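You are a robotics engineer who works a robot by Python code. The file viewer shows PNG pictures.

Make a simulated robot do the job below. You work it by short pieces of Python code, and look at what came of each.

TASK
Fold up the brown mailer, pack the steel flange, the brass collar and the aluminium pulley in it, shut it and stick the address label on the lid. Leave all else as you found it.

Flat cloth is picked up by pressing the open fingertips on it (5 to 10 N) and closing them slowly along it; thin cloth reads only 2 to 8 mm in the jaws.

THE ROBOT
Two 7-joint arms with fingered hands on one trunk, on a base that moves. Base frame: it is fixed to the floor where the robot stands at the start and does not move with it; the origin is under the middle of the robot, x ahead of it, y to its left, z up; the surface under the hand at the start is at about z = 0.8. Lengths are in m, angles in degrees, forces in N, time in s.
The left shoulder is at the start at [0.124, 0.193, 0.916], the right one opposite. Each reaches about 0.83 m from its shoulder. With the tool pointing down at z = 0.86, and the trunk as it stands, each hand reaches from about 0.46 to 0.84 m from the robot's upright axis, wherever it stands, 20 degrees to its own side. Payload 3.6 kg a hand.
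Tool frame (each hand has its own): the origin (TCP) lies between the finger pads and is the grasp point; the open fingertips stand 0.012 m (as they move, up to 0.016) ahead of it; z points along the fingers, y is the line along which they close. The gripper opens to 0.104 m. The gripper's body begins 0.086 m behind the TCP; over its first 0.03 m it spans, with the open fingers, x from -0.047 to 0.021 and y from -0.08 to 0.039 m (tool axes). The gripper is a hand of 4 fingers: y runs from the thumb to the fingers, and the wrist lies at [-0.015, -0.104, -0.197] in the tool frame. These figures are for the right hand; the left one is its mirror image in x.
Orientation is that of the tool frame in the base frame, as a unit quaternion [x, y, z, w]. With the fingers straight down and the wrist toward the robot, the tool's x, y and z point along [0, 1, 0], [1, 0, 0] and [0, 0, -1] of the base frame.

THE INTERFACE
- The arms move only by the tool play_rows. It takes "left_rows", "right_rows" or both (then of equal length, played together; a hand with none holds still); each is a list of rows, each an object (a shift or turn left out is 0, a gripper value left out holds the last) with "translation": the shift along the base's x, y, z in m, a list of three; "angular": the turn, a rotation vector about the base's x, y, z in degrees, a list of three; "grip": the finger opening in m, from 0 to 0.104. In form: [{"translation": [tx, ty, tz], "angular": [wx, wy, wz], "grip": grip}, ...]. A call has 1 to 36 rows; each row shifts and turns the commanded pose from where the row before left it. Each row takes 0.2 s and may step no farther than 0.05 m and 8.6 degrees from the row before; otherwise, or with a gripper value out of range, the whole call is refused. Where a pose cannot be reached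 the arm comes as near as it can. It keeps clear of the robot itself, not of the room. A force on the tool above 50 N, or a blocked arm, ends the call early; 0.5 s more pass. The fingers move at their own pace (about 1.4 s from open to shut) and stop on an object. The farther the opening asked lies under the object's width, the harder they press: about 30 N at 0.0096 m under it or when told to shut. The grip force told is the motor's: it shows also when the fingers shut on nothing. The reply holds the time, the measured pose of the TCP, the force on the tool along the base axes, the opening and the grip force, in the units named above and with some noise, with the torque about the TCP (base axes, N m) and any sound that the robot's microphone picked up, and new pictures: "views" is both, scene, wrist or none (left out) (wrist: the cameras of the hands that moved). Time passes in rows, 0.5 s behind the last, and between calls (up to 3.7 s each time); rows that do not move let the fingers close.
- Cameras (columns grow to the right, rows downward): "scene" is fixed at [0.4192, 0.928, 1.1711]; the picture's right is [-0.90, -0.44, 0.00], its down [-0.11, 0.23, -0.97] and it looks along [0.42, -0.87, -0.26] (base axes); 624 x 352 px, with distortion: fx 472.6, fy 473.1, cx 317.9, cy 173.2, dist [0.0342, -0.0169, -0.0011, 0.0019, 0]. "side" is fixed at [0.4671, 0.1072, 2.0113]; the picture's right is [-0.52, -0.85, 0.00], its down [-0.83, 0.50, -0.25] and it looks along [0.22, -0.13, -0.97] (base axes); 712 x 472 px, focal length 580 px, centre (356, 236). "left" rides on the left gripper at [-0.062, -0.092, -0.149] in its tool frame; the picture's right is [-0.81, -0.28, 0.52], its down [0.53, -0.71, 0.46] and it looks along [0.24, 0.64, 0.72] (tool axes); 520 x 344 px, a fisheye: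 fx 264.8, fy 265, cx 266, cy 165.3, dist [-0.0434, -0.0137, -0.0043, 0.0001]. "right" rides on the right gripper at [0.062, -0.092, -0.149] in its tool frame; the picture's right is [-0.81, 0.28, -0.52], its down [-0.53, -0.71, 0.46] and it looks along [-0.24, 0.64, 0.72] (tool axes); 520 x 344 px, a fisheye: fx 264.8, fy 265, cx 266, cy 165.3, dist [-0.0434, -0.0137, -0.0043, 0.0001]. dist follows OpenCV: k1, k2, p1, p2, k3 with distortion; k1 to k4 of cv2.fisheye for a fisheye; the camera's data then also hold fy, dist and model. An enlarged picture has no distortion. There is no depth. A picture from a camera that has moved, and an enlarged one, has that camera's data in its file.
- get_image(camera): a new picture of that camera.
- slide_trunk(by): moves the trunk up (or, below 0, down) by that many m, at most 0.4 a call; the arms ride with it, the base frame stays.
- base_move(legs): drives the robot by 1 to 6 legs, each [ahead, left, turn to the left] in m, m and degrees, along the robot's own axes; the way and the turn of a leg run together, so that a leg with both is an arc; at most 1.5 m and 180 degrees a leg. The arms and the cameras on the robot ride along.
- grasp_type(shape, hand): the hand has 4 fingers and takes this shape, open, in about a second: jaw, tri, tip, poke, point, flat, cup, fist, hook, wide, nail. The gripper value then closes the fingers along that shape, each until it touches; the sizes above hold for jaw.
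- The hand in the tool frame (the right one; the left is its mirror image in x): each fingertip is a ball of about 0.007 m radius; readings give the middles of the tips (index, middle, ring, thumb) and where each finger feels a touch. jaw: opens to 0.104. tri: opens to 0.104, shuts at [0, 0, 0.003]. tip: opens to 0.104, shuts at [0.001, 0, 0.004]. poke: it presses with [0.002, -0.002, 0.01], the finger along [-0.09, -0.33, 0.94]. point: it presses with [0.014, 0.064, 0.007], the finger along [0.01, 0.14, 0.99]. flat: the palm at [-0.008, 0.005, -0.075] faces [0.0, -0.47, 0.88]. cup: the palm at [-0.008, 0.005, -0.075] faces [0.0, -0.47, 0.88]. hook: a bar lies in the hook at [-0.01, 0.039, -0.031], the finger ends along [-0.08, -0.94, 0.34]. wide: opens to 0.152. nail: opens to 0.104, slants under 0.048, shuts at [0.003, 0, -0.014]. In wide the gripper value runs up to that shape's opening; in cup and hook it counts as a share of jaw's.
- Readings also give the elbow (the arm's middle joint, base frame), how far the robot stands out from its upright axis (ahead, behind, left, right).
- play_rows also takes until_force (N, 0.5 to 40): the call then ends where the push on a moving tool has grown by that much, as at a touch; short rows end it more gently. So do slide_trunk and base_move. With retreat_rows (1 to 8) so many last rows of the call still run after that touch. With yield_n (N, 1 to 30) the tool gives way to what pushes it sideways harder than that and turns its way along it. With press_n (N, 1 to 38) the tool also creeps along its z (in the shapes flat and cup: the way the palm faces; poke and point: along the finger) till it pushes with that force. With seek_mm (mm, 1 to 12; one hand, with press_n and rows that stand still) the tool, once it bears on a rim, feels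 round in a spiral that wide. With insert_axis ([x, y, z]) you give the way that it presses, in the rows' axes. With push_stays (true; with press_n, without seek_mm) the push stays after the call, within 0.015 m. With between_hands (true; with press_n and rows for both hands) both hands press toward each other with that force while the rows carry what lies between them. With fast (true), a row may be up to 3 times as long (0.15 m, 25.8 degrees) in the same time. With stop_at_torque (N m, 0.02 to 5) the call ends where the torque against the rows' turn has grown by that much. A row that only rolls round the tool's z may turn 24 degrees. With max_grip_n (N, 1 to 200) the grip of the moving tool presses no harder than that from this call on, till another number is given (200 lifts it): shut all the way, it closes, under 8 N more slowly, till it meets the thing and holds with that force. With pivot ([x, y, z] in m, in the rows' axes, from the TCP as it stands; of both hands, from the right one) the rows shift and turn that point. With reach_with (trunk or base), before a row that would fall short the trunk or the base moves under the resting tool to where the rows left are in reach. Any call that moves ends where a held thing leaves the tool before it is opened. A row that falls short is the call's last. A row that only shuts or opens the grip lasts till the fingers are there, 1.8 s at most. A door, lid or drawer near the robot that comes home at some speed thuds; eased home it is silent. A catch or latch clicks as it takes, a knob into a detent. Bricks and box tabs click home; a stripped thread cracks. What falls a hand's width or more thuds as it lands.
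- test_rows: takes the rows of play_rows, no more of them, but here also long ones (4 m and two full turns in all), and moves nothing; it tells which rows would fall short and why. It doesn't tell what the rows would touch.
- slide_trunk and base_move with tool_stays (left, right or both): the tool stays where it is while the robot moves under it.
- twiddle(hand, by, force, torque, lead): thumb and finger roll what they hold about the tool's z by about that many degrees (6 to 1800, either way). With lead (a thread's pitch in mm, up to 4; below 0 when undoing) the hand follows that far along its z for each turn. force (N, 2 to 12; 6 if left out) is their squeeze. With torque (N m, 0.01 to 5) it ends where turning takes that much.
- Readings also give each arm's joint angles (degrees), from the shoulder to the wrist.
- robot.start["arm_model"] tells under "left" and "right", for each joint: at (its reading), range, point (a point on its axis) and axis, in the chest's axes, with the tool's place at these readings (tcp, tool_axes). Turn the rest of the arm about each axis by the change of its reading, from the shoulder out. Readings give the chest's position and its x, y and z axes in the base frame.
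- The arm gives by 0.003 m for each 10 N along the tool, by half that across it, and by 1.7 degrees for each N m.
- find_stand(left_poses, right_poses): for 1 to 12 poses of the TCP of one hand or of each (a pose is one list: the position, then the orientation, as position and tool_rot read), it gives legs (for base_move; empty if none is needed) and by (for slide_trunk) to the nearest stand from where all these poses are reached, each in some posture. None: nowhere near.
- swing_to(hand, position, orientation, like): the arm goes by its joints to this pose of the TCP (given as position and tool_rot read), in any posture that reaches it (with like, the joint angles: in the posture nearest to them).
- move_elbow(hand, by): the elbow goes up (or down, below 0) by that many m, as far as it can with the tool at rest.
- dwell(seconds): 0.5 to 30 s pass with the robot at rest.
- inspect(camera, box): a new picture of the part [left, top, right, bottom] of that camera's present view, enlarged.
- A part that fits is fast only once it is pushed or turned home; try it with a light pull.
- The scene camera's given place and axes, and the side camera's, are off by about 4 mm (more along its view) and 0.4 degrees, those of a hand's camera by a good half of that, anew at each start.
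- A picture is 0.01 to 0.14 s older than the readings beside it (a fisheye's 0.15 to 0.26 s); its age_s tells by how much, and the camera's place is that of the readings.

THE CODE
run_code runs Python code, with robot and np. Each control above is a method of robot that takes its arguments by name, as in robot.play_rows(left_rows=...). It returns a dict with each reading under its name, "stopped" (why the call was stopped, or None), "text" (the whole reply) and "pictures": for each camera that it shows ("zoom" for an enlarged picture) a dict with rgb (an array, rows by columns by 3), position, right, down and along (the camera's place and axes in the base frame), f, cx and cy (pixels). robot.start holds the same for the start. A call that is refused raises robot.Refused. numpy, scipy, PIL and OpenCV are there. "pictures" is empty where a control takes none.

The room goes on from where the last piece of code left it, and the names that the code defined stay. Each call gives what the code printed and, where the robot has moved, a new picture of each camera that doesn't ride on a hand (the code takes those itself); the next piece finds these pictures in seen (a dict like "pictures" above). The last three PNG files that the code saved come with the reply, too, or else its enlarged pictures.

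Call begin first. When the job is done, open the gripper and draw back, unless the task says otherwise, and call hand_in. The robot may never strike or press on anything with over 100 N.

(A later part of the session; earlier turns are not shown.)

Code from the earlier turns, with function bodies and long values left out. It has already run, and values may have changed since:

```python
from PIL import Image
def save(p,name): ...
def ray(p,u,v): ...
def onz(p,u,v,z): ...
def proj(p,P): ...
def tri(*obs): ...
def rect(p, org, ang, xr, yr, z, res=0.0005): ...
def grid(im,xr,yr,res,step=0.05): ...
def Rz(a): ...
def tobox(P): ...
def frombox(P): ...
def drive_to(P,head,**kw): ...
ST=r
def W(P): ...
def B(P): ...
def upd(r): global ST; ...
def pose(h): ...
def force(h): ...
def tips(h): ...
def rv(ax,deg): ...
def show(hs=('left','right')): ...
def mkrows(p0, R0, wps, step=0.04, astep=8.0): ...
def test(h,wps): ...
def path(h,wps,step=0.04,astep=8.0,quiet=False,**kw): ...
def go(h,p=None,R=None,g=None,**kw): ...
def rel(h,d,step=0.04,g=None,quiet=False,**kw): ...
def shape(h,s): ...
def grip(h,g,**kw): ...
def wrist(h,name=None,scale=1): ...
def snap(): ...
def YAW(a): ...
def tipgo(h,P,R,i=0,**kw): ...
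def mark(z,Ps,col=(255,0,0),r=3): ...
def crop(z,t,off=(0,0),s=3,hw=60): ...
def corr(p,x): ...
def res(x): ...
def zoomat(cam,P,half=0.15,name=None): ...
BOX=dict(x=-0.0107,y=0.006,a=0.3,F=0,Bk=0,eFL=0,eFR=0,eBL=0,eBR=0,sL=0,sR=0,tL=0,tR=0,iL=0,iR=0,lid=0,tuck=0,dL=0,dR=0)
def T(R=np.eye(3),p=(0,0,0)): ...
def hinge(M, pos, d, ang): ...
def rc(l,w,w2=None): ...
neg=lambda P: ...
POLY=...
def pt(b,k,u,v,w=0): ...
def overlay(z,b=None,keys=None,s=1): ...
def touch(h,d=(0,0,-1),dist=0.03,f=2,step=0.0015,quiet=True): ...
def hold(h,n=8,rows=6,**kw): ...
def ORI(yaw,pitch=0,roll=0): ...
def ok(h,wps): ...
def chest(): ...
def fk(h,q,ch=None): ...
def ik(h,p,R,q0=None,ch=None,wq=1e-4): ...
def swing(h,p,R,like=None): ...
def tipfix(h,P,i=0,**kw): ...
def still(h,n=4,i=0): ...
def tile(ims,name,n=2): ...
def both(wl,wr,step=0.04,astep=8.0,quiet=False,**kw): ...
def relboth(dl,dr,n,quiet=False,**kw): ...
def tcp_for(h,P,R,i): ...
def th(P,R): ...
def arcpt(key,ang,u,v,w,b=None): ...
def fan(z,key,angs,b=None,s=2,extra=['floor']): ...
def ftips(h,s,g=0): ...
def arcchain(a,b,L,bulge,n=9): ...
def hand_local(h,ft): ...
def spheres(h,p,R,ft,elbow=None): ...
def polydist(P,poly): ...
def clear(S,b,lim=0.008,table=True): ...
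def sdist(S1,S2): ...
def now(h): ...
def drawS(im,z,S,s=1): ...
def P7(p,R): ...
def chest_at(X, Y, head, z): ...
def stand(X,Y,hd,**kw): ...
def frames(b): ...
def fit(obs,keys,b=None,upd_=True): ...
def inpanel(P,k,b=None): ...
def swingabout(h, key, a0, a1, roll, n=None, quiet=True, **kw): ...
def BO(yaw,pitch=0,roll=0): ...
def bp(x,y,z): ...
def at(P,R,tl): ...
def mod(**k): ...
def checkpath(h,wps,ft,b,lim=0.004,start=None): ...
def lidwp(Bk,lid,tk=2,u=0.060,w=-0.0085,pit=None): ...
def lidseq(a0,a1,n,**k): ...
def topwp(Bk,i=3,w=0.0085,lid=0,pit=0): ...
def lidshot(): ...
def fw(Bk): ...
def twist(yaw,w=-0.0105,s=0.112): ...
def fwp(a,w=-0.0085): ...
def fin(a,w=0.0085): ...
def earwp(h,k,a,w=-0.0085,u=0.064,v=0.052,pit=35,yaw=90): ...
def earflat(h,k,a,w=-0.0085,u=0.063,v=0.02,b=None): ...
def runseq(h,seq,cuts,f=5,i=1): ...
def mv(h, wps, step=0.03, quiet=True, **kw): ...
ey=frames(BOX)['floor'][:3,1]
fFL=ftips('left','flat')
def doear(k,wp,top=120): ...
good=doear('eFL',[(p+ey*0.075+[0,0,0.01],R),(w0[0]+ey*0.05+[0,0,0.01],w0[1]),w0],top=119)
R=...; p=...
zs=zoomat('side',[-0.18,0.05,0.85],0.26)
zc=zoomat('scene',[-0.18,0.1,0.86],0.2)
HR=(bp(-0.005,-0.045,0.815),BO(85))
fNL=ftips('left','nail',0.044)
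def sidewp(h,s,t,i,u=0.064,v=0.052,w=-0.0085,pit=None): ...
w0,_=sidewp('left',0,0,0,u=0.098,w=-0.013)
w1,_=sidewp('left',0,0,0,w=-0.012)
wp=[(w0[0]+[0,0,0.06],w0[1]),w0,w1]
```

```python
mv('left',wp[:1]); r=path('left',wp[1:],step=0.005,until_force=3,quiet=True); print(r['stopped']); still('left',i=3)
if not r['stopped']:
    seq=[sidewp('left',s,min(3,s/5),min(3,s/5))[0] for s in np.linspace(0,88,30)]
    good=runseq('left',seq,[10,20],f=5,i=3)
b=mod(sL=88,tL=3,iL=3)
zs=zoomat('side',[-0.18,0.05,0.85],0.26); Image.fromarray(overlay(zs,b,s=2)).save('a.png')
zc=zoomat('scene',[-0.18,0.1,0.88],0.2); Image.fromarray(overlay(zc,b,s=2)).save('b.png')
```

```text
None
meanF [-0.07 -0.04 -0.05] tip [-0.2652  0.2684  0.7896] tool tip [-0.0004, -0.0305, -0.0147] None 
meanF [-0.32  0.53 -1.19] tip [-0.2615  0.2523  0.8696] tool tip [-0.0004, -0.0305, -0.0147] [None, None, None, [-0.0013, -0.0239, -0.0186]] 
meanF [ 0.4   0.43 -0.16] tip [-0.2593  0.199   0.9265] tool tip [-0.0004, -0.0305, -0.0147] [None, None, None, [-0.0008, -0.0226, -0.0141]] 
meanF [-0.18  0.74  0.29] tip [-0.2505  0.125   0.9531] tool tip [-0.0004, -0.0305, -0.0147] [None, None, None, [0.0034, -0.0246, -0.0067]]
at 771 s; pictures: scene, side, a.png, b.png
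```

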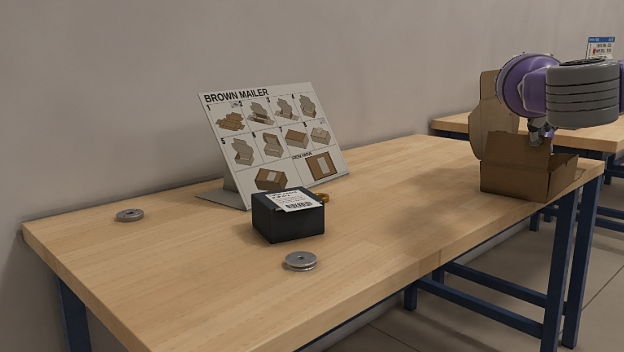

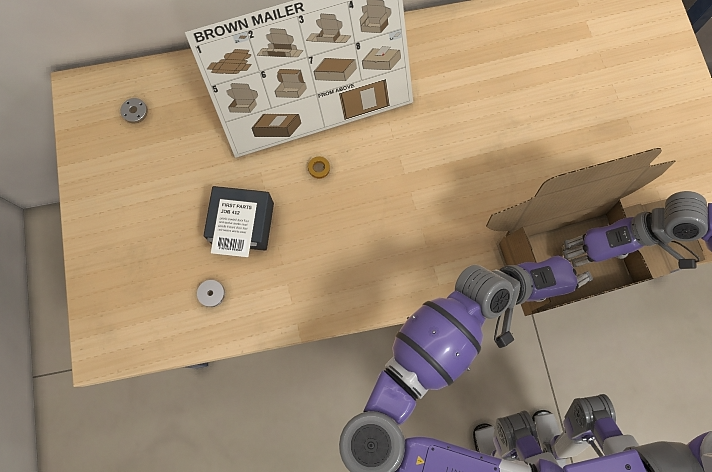

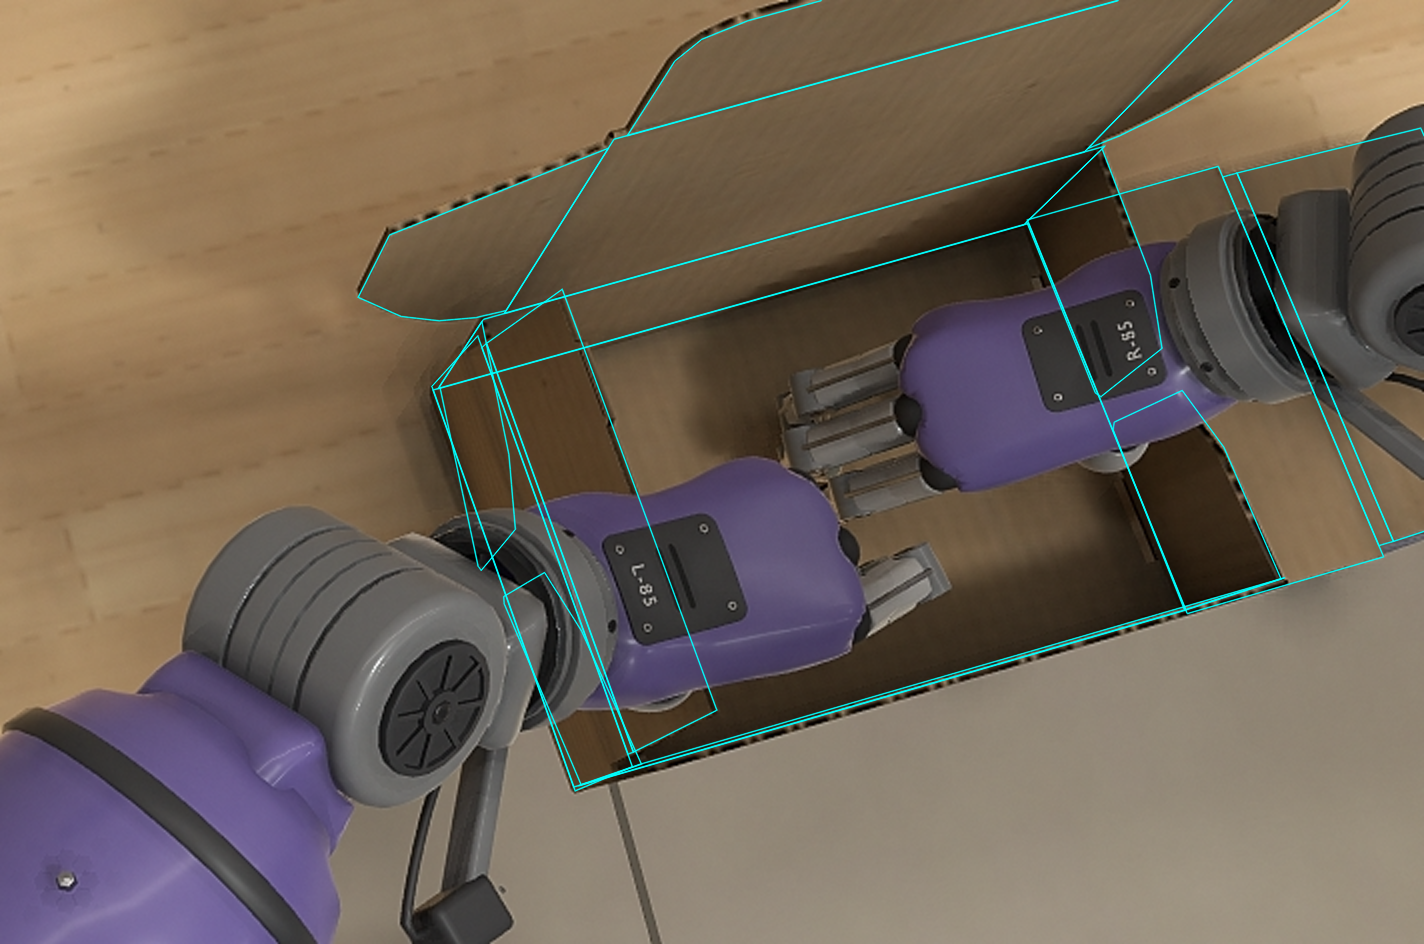

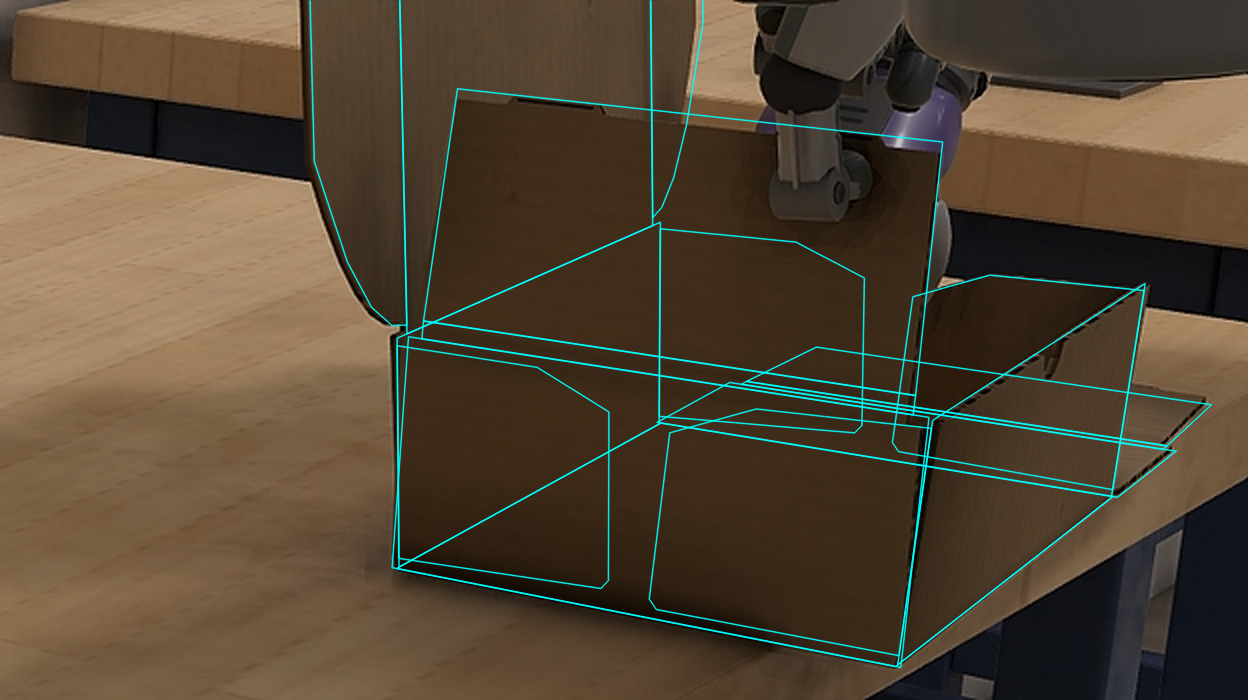

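```python
seq=[sidewp('left',90,3+f*0.8,3+f*0.2,u=0.061)[0] for f in np.linspace(0,55,14)]
good=runseq('left',seq,[7],f=5,i=3)
b=mod(sL=90,tL=47,iL=14)
zc=zoomat('scene',[-0.18,0.1,0.88],0.2); Image.fromarray(overlay(zc,b,keys=['sL','iL'],s=2)).save('a.png')
if good:
    path('left',seq[::-1][1::2]+[sidewp('left',s,3,3,u=0.061)[0] for s in (85,80,75,70,65)],quiet=True); still('left',i=3)
b=mod(sL=58,tL=20,iL=8)
zc=zoomat('scene',[-0.18,0.1,0.88],0.2); Image.fromarray(overlay(zc,b,keys=['sL','iL'],s=2)).save('b.png')
pw=wrist('left'); Image.fromarray(overlay(pw,b,keys=['sL','iL','F'],s=2)).save('c.png')
```

```text
meanF [-0.82  1.22  1.58] tip [-0.2471  0.0938  0.9432] tool tip [-0.0004, -0.0305, -0.0147] [None, None, None, [0.0039, -0.0239, -0.007]] 
meanF [-0.24  1.31  0.93] tip [-0.2451  0.0645  0.9215] tool tip [-0.0004, -0.0305, -0.0147] [None, None, None, [0.0021, -0.0231, -0.0068]] 
meanF [-0.27  0.3   2.02] tip [-0.256   0.1807  0.9339] tool tip [-0.0004, -0.0305, -0.0147] [None, [0.0101, 0.0018, -0.0228], None, None]
at 781 s; pictures: scene, side, a.png, b.png, c.png
```

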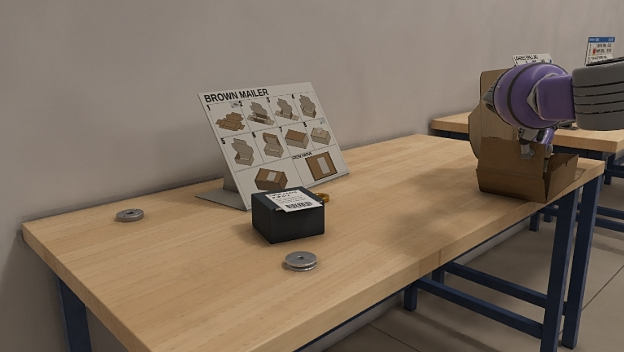

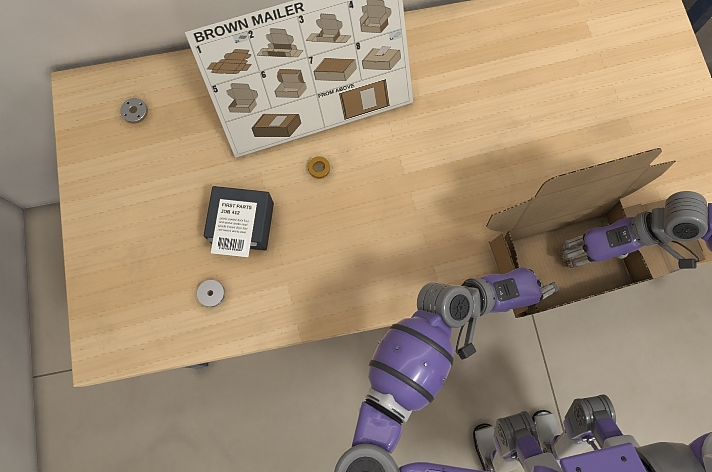

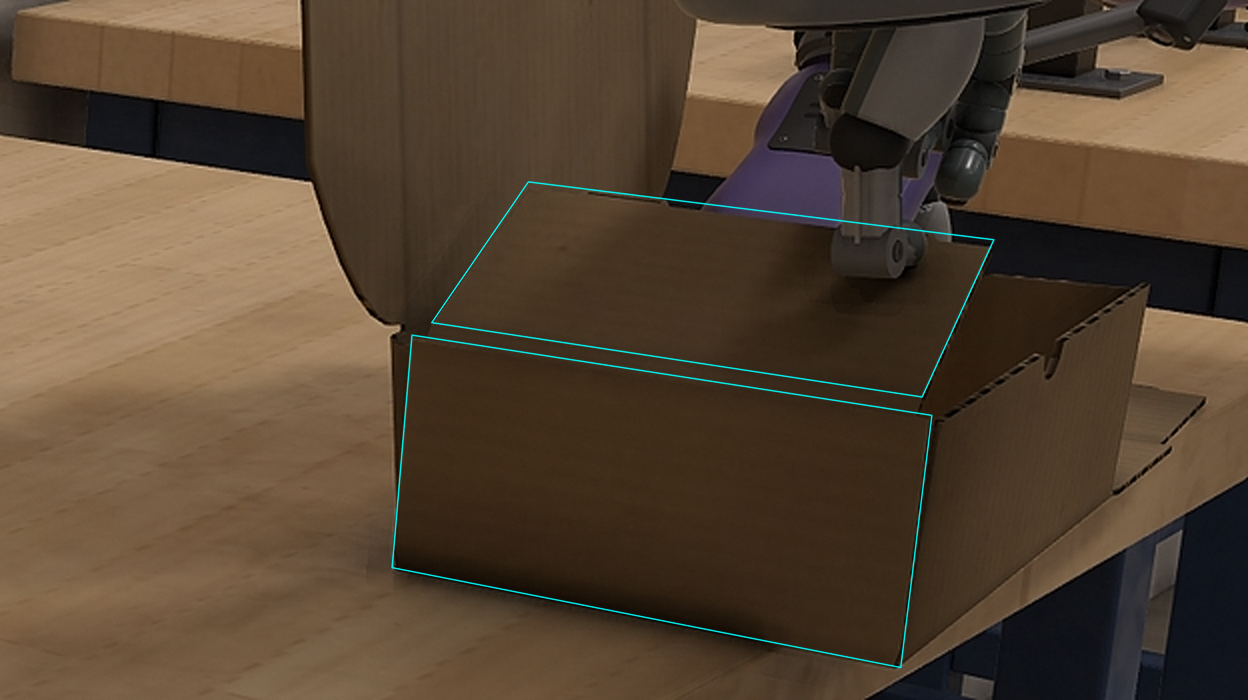

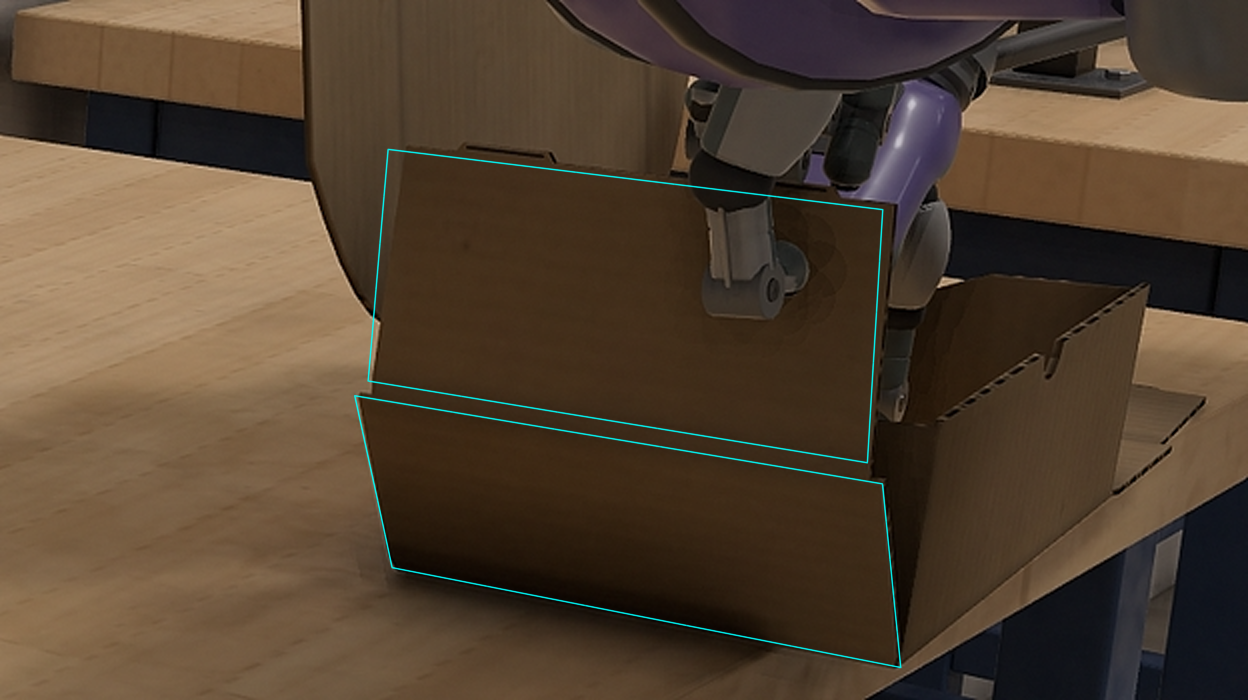

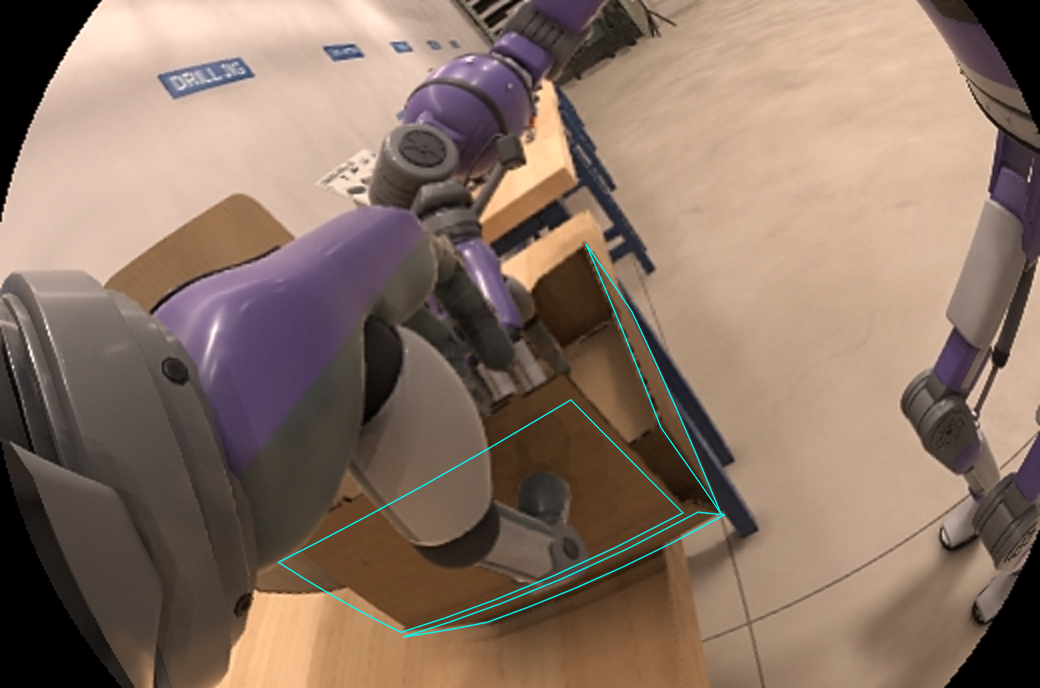

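```python
rel('left',[0,0,0.05],step=0.01,quiet=True); mv('left',[(bp(-0.03,0.33,1.02),BO(-70,10))])
shape('left','jaw'); grip('left',0.06)
POLY['sL']=POLY['sR']=rc(0.078,0.0805)
def frames(b):
    f={}; f['floor']=T(rv('z',b['a'])@rv('y',b.get('pit',0))@rv('x',b.get('rol',0)),(b['x'],b['y'],b.get('z',0.8014)))
    f['F']=hinge(f['floor'],(-0.079,0),180,b['F']); f['Bk']=hinge(f['floor'],(0.079,0),0,b['Bk'])
    f['eFR']=hinge(f['F'],(0,0.1205),90,b['eFR']); f['eFL']=hinge(f['F'],(0,-0.1205),-90,b['eFL'])
    f['eBL']=hinge(f['Bk'],(0,0.1205),90,b['eBL']); f['eBR']=hinge(f['Bk'],(0,-0.1205),-90,b['eBR'])
    for s,sg in (('L',1),('R',-1)):
        f['s'+s]=hinge(f['floor'],(0,sg*0.1235),sg*90,b['s'+s]); f['t'+s]=hinge(f['s'+s],(0.079,0),0,b['t'+s]); f['i'+s]=hinge(f['t'+s],(0.006,0),0,b['i'+s])
    f['lid']=hinge(f['Bk'],(0.078,0),0,b['lid']); f['tuck']=hinge(f['lid'],(0.155,0),0,b['tuck'])
    f['dL']=hinge(f['lid'],(0,0.1125),90,b['dL']); f['dR']=hinge(f['lid'],(0,-0.1125),-90,b['dR'])
    return f
b=mod(sL=60,tL=30,iL=8)
zs=zoomat('side',[-0.18,0.1,0.88],0.18); Image.fromarray(overlay(zs,b,s=2)).save('a.png')
zc=zoomat('scene',[-0.18,0.1,0.88],0.2); Image.fromarray(overlay(zc,b,keys=['sL','iL'],s=2)).save('b.png')
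```

```text
left jaw [[-0.0048, 0.0547, 0.0034], [0.0107, 0.0559, 0.0037], [0.0285, 0.0536, 0.0015], [-0.0008, -0.0577, 0.0023]]
left w 0.0598 gf 0.1 [[-0.0057, 0.0368, 0.0041], [0.0108, 0.0374, 0.0038], [0.0268, 0.0369, 0.0006], [0.0004, -0.0381, 0.0026]]
at 787 s; pictures: scene, side, a.png, b.png
```

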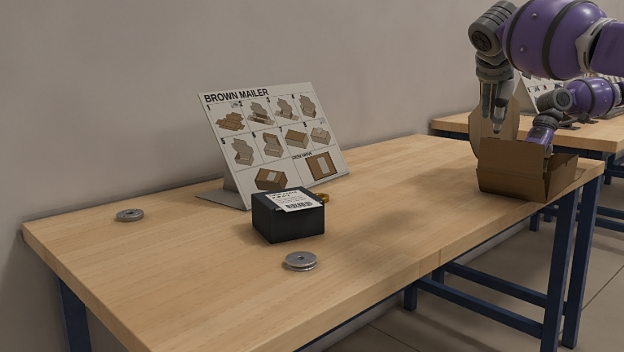

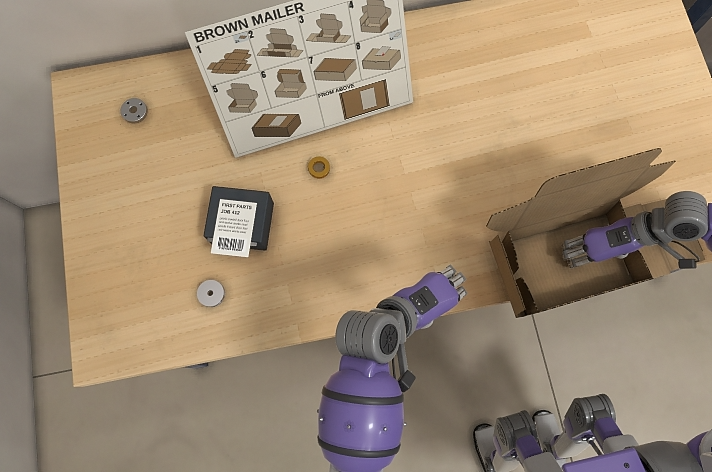

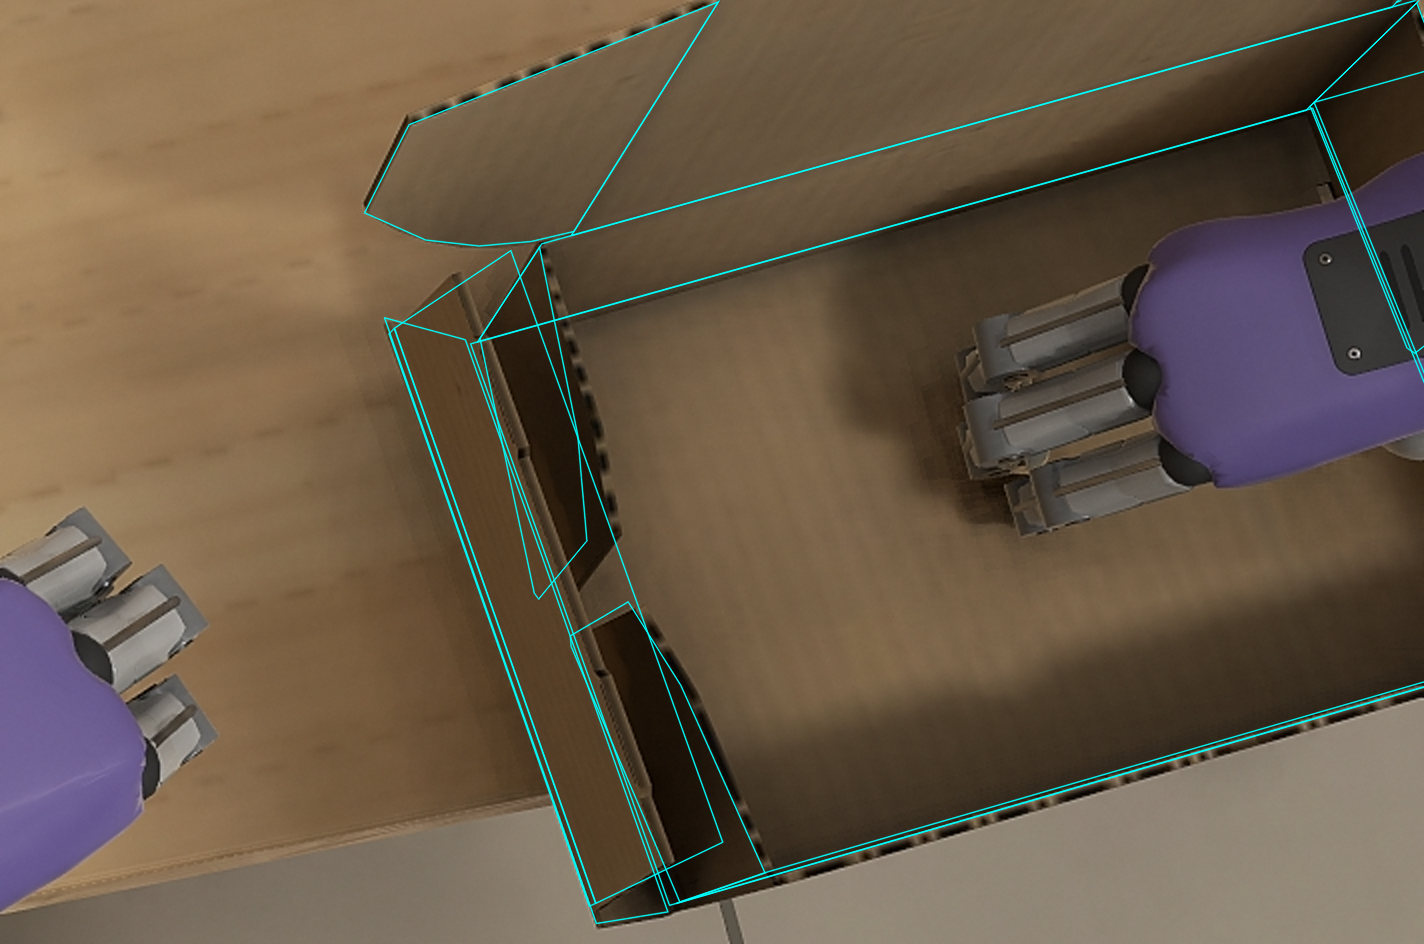

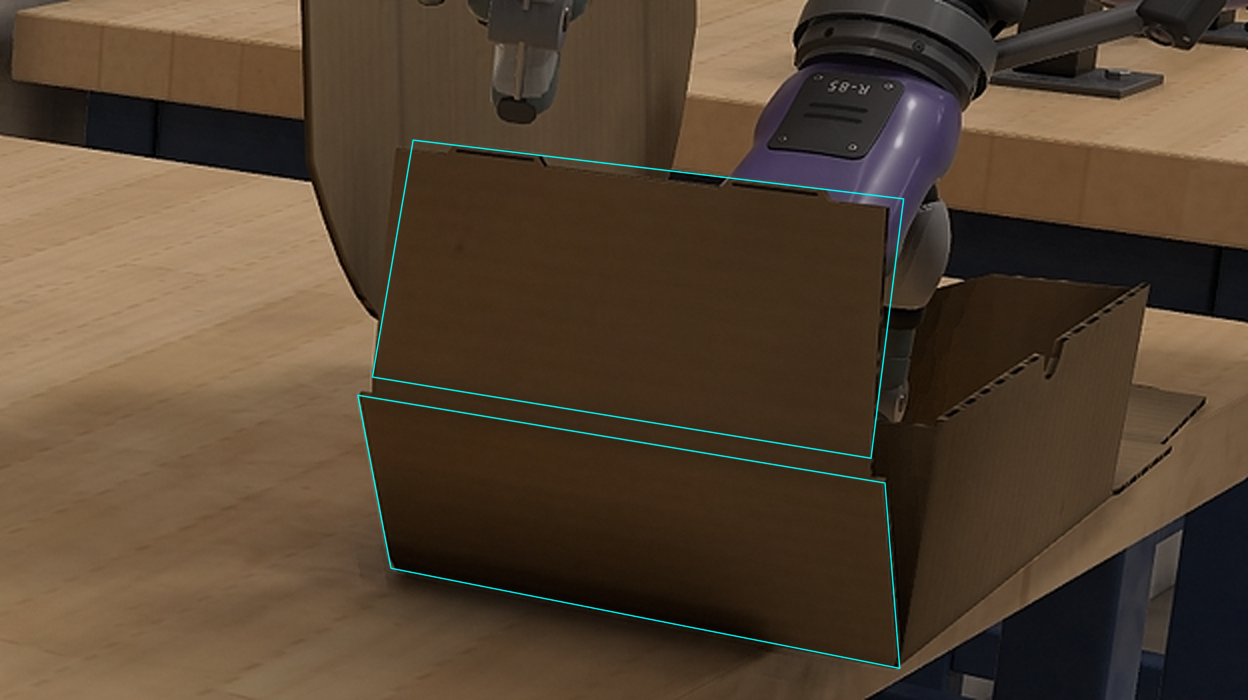

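```python
BOX.update(sL=60.5,tL=21,iL=6,eBL=90,eFL=90)
def rollwp(h,s,phi,r=None,w=-0.0088,gmin=0.0):
    S='L' if h=='left' else 'R'; sg=1 if S=='L' else -1
    t=min(phi*0.75,90+max(0,phi-180)/2); b=mod(**{'s'+S:s,'t'+S:t,'i'+S:phi-t}); psi=s+phi
    r=r or np.interp(psi,[90,190,250],[0.061,0.06,0.048])
    P=pt(b,'i'+S,r,sg*-0.004,w); yf=sg*inpanel(P,'floor',b)[1]
    g=0.06 if psi<=185 else float(np.clip(0.1325-yf-0.015,gmin,0.06))
    R=BO(-90*sg,np.interp(psi,[90,160],[20,0]))
    p,R=at(P,R,ftips(h,'jaw',g)[1]); return (p,R,g),b
for s,phi in ((60.5,27),(75,30),(90,35),(90,60),(90,90),(90,110),(90,135),(90,160),(90,180)):
    w,b=rollwp('left',s,phi); q,e1,e2=ik('left',w[0],w[1]); S=spheres('left',w[0],w[1],ftips('left','jaw',w[2]),fk('left',q)[2][3]); print(s,phi,round(w[2],3),round(e1,3),clear(S,b,0.004),sdist(now('right'),S))
w0=rollwp('left',60.5,27,w=-0.02)[0]; wp=[(w0[0]+[0,0,0.04],w0[1]),w0[:2]]
seq=[rollwp('left',s,p)[0][:2] for s,p in zip(np.linspace(60.5,90,9),np.linspace(27,35,9))]+[rollwp('left',90,p)[0][:2] for p in np.linspace(40,95,12)]
if checkpath('left',wp,ftips('left','jaw',0.06),BOX) and ok('left',wp+seq[::4]):
    mv('left',wp); good=runseq('left',seq,[9,15],f=6)
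b=rollwp('left',90,95)[1]
zc=zoomat('scene',[-0.18,0.1,0.88],0.2); Image.fromarray(overlay(zc,b,keys=['sL','iL'],s=2)).save('a.png')
pw=wrist('right'); Image.fromarray(overlay(pw,b,keys=['sL','iL','F'],s=2)).save('b.png')
pw=wrist('left'); Image.fromarray(overlay(pw,b,keys=['sL','iL','F'],s=2)).save('c.png')
```

```text
60.5 27 0.06 0.0 iL/mid:-3 iL/ring:-1 iL/idxtip:0 iL/midtip:0 iL/idx:1 iL/ringtip:1 ('mid', 'midtip', np.float64(0.164))
75 30 0.06 0.0 iL/mid:0 iL/idxtip:0 iL/midtip:0 iL/ringtip:1 iL/ring:3 iL/idx:3 ('mid', 'midtip', np.float64(0.13))
90 35 0.06 0.0 iL/idxtip:0 iL/midtip:0 iL/ringtip:2 iL/mid:3 ('mid', 'midtip', np.float64(0.09))
90 60 0.06 0.0 iL/idxtip:0 iL/midtip:0 iL/ringtip:3 ('mid', 'mid', np.float64(0.062))
90 90 0.06 0.0 iL/idxtip:0 iL/midtip:0 ('mid', 'mid', np.float64(0.034))
90 110 0.057 0.0 iL/idxtip:0 iL/midtip:0 sL/thtip:0 ('mid', 'mid', np.float64(0.028))
90 135 0.044 0.0 iL/idxtip:0 iL/midtip:0 sL/thtip:0 eFL/thtip:4 iL/ringtip:4 ('mid', 'mid', np.float64(0.034))
90 160 0.025 0.0 iL/idxtip:0 iL/midtip:0 sL/thtip:0 iL/ringtip:3 eFL/thtip:4 ('mid', 'mid', np.float64(0.048))
90 180 0.009 0.0 iL/midtip:0 iL/idxtip:0 sL/thtip:0 iL/ringtip:1 sL/th:3 iL/idx:3 eFL/idxtip:3 eFL/thtip:3 eBL/midtip:4 ('mid', 'mid', np.float64(0.061))
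clear
every row is in reach
meanF [-0.1   0.24  0.28] tip [-0.1957  0.0955  0.939 ] tool tip [0.0108, 0.0369, 0.0039] [None, [0.0121, 0.0548, -0.003], None, None] 
meanF [-0.31  1.27  1.15] tip [-0.1907  0.0691  0.9179] tool tip [0.0108, 0.0369, 0.0039] [[-0.0104, 0.0415, 0.0119], None, None, None] 
meanF [0.46 0.56 1.73] tip [-0.1885  0.057   0.8869] tool tip [0.0108, 0.0369, 0.0039] [None, [0.0063, 0.0354, 0.0123], None, None]
at 800 s; pictures: scene, side, a.png, b.png, c.png
```

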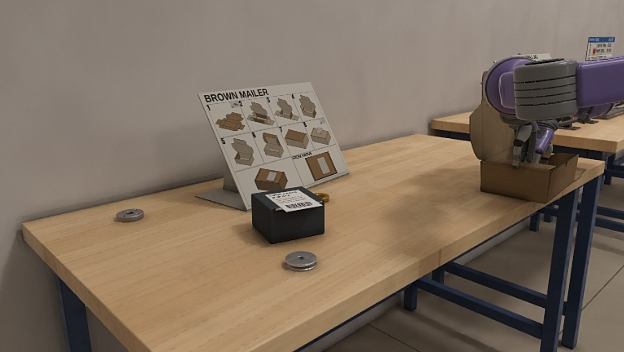

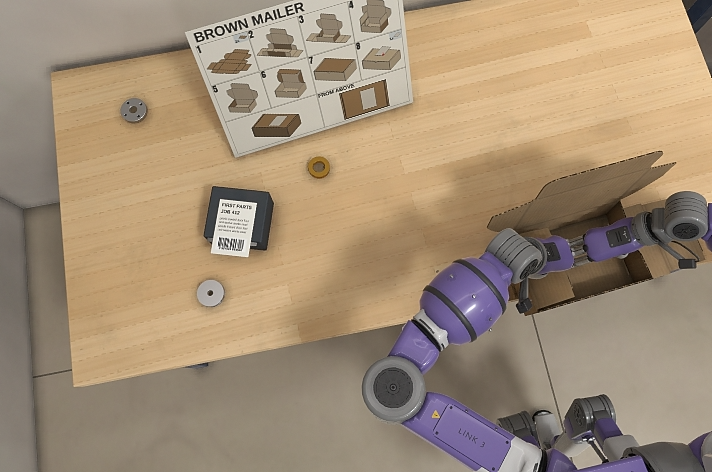

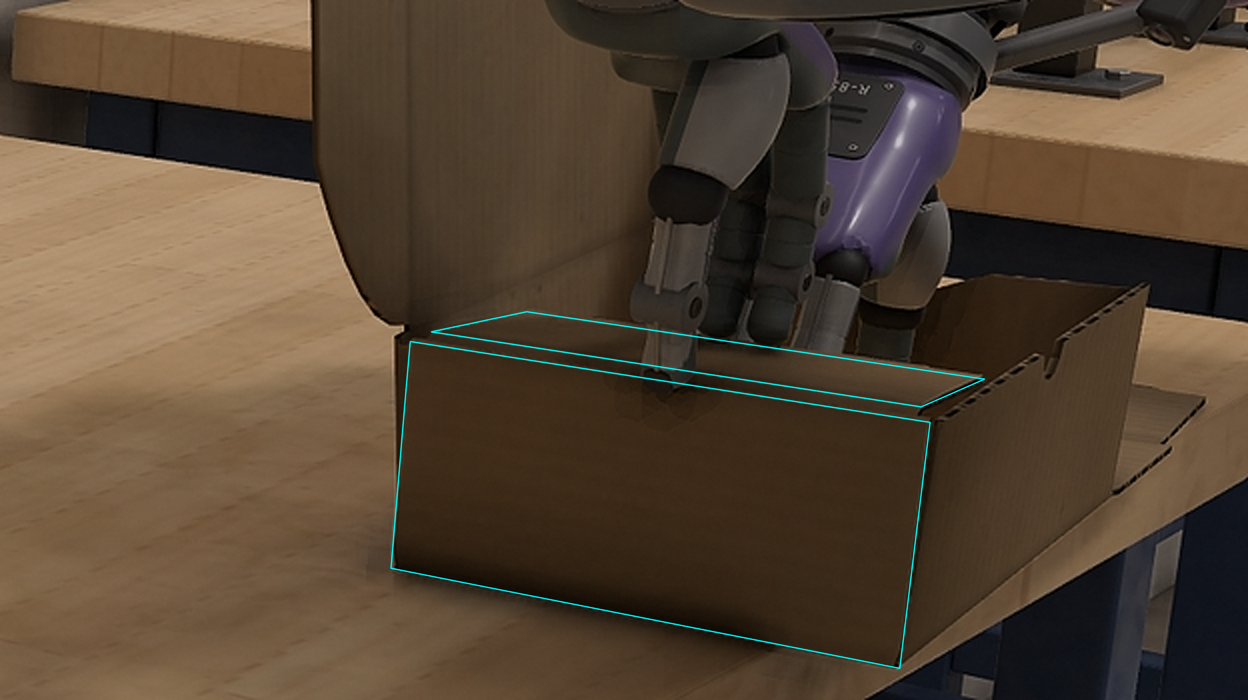

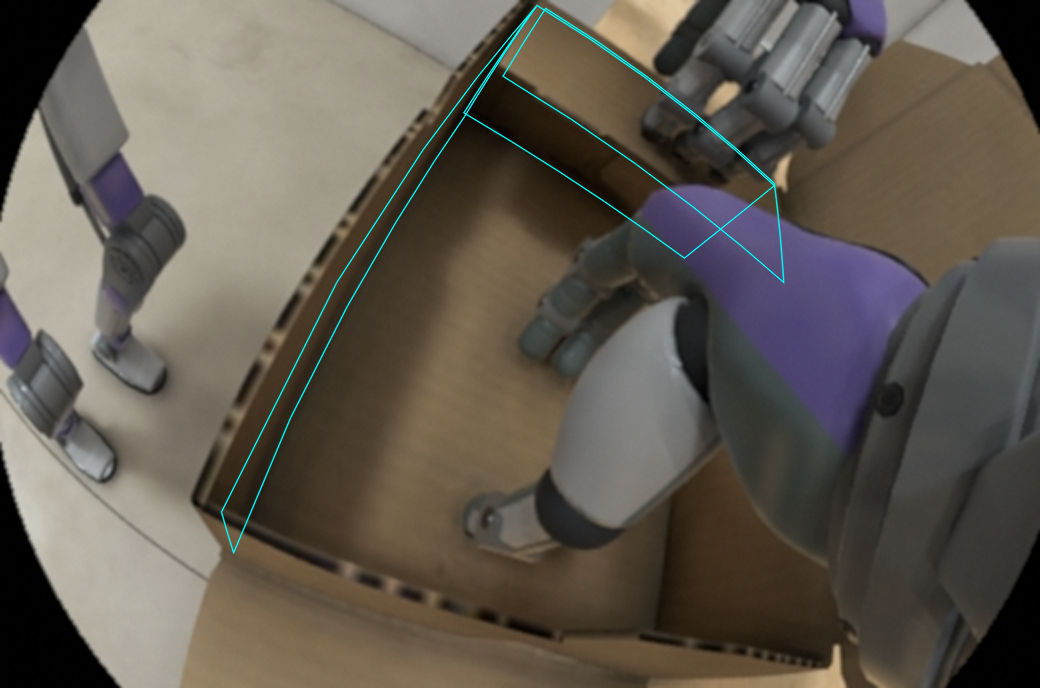

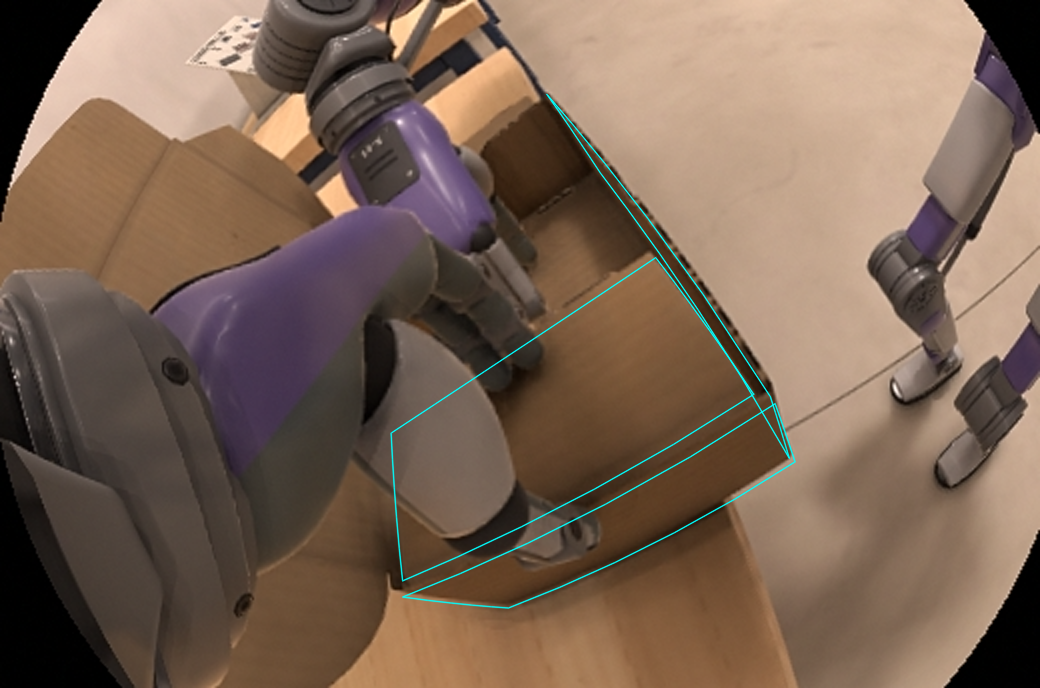

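```python
import inspect as _i
print(BOX)
for ph in [95,110,135,160,180]:
    r=rollwp('left',90,ph); print(ph, r[0][0].round(4), r[0][2], r[1:])
print(pose('left')[0], pose('right')[0])
```

```text
{'x': -0.188, 'y': 0.0004489286532282458, 'a': 5.107691023702875, 'F': 89, 'Bk': 84.7, 'eFL': 90, 'eFR': 90, 'eBL': 90, 'eBR': 93, 'sL': 60.5, 'sR': 0, 'tL': 21, 'tR': 0, 'iL': 6, 'iR': 0, 'lid': -0.8, 'tuck': 0, 'dL': 0.5, 'dR': -4, 'z': 0.8014, 'pit': 0, 'rol': 0}
95 [-0.2034  0.0937  0.8899] 0.06 ({'x': -0.188, 'y': 0.0004489286532282458, 'a': 5.107691023702875, 'F': 89, 'Bk': 84.7, 'eFL': 90, 'eFR': 90, 'eBL': 90, 'eBR': 93, 'sL': 90, 'sR': 0, 'tL': 71.25, 'tR': 0, 'iL': 23.75, 'iR': 0, 'lid': -0.8, 'tuck': 0, 'dL': 0.5, 'dR': -4, 'z': 0.8014, 'pit': 0, 'rol': 0},)
110 [-0.2035  0.0952  0.8736] 0.05746061843509141 ({'x': -0.188, 'y': 0.0004489286532282458, 'a': 5.107691023702875, 'F': 89, 'Bk': 84.7, 'eFL': 90, 'eFR': 90, 'eBL': 90, 'eBR': 93, 'sL': 90, 'sR': 0, 'tL': 82.5, 'tR': 0, 'iL': 27.5, 'iR': 0, 'lid': -0.8, 'tuck': 0, 'dL': 0.5, 'dR': -4, 'z': 0.8014, 'pit': 0, 'rol': 0},)
135 [-0.2041  0.1021  0.8531] 0.043699199077328624 ({'x': -0.188, 'y': 0.0004489286532282458, 'a': 5.107691023702875, 'F': 89, 'Bk': 84.7, 'eFL': 90, 'eFR': 90, 'eBL': 90, 'eBR': 93, 'sL': 90, 'sR': 0, 'tL': 90.0, 'tR': 0, 'iL': 45.0, 'iR': 0, 'lid': -0.8, 'tuck': 0, 'dL': 0.5, 'dR': -4, 'z': 0.8014, 'pit': 0, 'rol': 0},)
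160 [-0.205   0.1115  0.8423] 0.024686261942548082 ({'x': -0.188, 'y': 0.0004489286532282458, 'a': 5.107691023702875, 'F': 89, 'Bk': 84.7, 'eFL': 90, 'eFR': 90, 'eBL': 90, 'eBR': 93, 'sL': 90, 'sR': 0, 'tL': 90.0, 'tR': 0, 'iL': 70.0, 'iR': 0, 'lid': -0.8, 'tuck': 0, 'dL': 0.5, 'dR': -4, 'z': 0.8014, 'pit': 0, 'rol': 0},)
180 [-0.2057  0.1194  0.8364] 0.008800000000000002 ({'x': -0.188, 'y': 0.0004489286532282458, 'a': 5.107691023702875, 'F': 89, 'Bk': 84.7, 'eFL': 90, 'eFR': 90, 'eBL': 90, 'eBR': 93, 'sL': 90, 'sR': 0, 'tL': 90.0, 'tR': 0, 'iL': 90.0, 'iR': 0, 'lid': -0.8, 'tuck': 0, 'dL': 0.5, 'dR': -4, 'z': 0.8014, 'pit': 0, 'rol': 0},)
[-0.2026  0.0928  0.8906] [-0.1879 -0.0436  0.8153]
at 800 s; pictures: none, as the robot has not moved
```

```python
def rw(h,phi,s=90,**k): return rollwp(h,s,phi,**k)[0]
for ph in [104,114,124,135]:
    p,R,g=rw('left',ph)
    if ph==104: g=0.06
    r=path('left',[(p,R,g)],step=0.008,quiet=True,until_force=8,max_grip_n=20)
    print(ph,g,r['stopped']); still('left',i=1); print(ST['left_grip_width'],ST['left_grip_force'],tips('left')[3])
    if r['stopped']: break
z=zoomat('side',bp(0,0.05,0.05),0.2); Image.fromarray(overlay(z,rollwp('left',90,ph)[1],['floor','sL','iL','F'])).save('a.png')
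z=zoomat('scene',bp(0,0.05,0.05),0.2,'b.png'); wrist('left','c.png',2)
```

```text
104 0.06 None
meanF [-0.12  0.02  1.42] tip [-0.1878  0.0555  0.8747] tool tip [0.011, 0.038, 0.0039] [None, [0.0085, 0.037, 0.0131], None, None] 
0.0604 0.1 [-0.2051  0.1304  0.876 ]
114 0.05581558663862256 None
meanF [0.24 1.04 2.05] tip [-0.1914  0.0658  0.8663] tool tip [0.0103, 0.0324, 0.0039] [None, [0.0101, 0.0308, 0.0128], None, [-0.0008, -0.0237, 0.0034]] 
0.0483 1.1 [-0.2071  0.1282  0.8669]
124 0.05068377155558085 None
meanF [-0.55 -0.79  1.24] tip [-0.1901  0.0671  0.8579] tool tip [0.0109, 0.0325, 0.0039] [None, [0.013, 0.032, 0.0118], None, None] 
0.0505 0.1 [-0.2073  0.1317  0.8593]
135 0.043699199077328624 None
meanF [-0.52  0.27  2.14] tip [-0.1882  0.0729  0.8474] tool tip [0.0117, 0.0283, 0.0042] [[-0.0056, 0.0235, 0.0075], None, [0.029, 0.0195, 0.0062], [-0.0005, -0.0209, 0.0029]] 
0.039 1.3 [-0.2047  0.1284  0.8489]
at 808 s; pictures: scene, side, a.png, b.png, c.png
```

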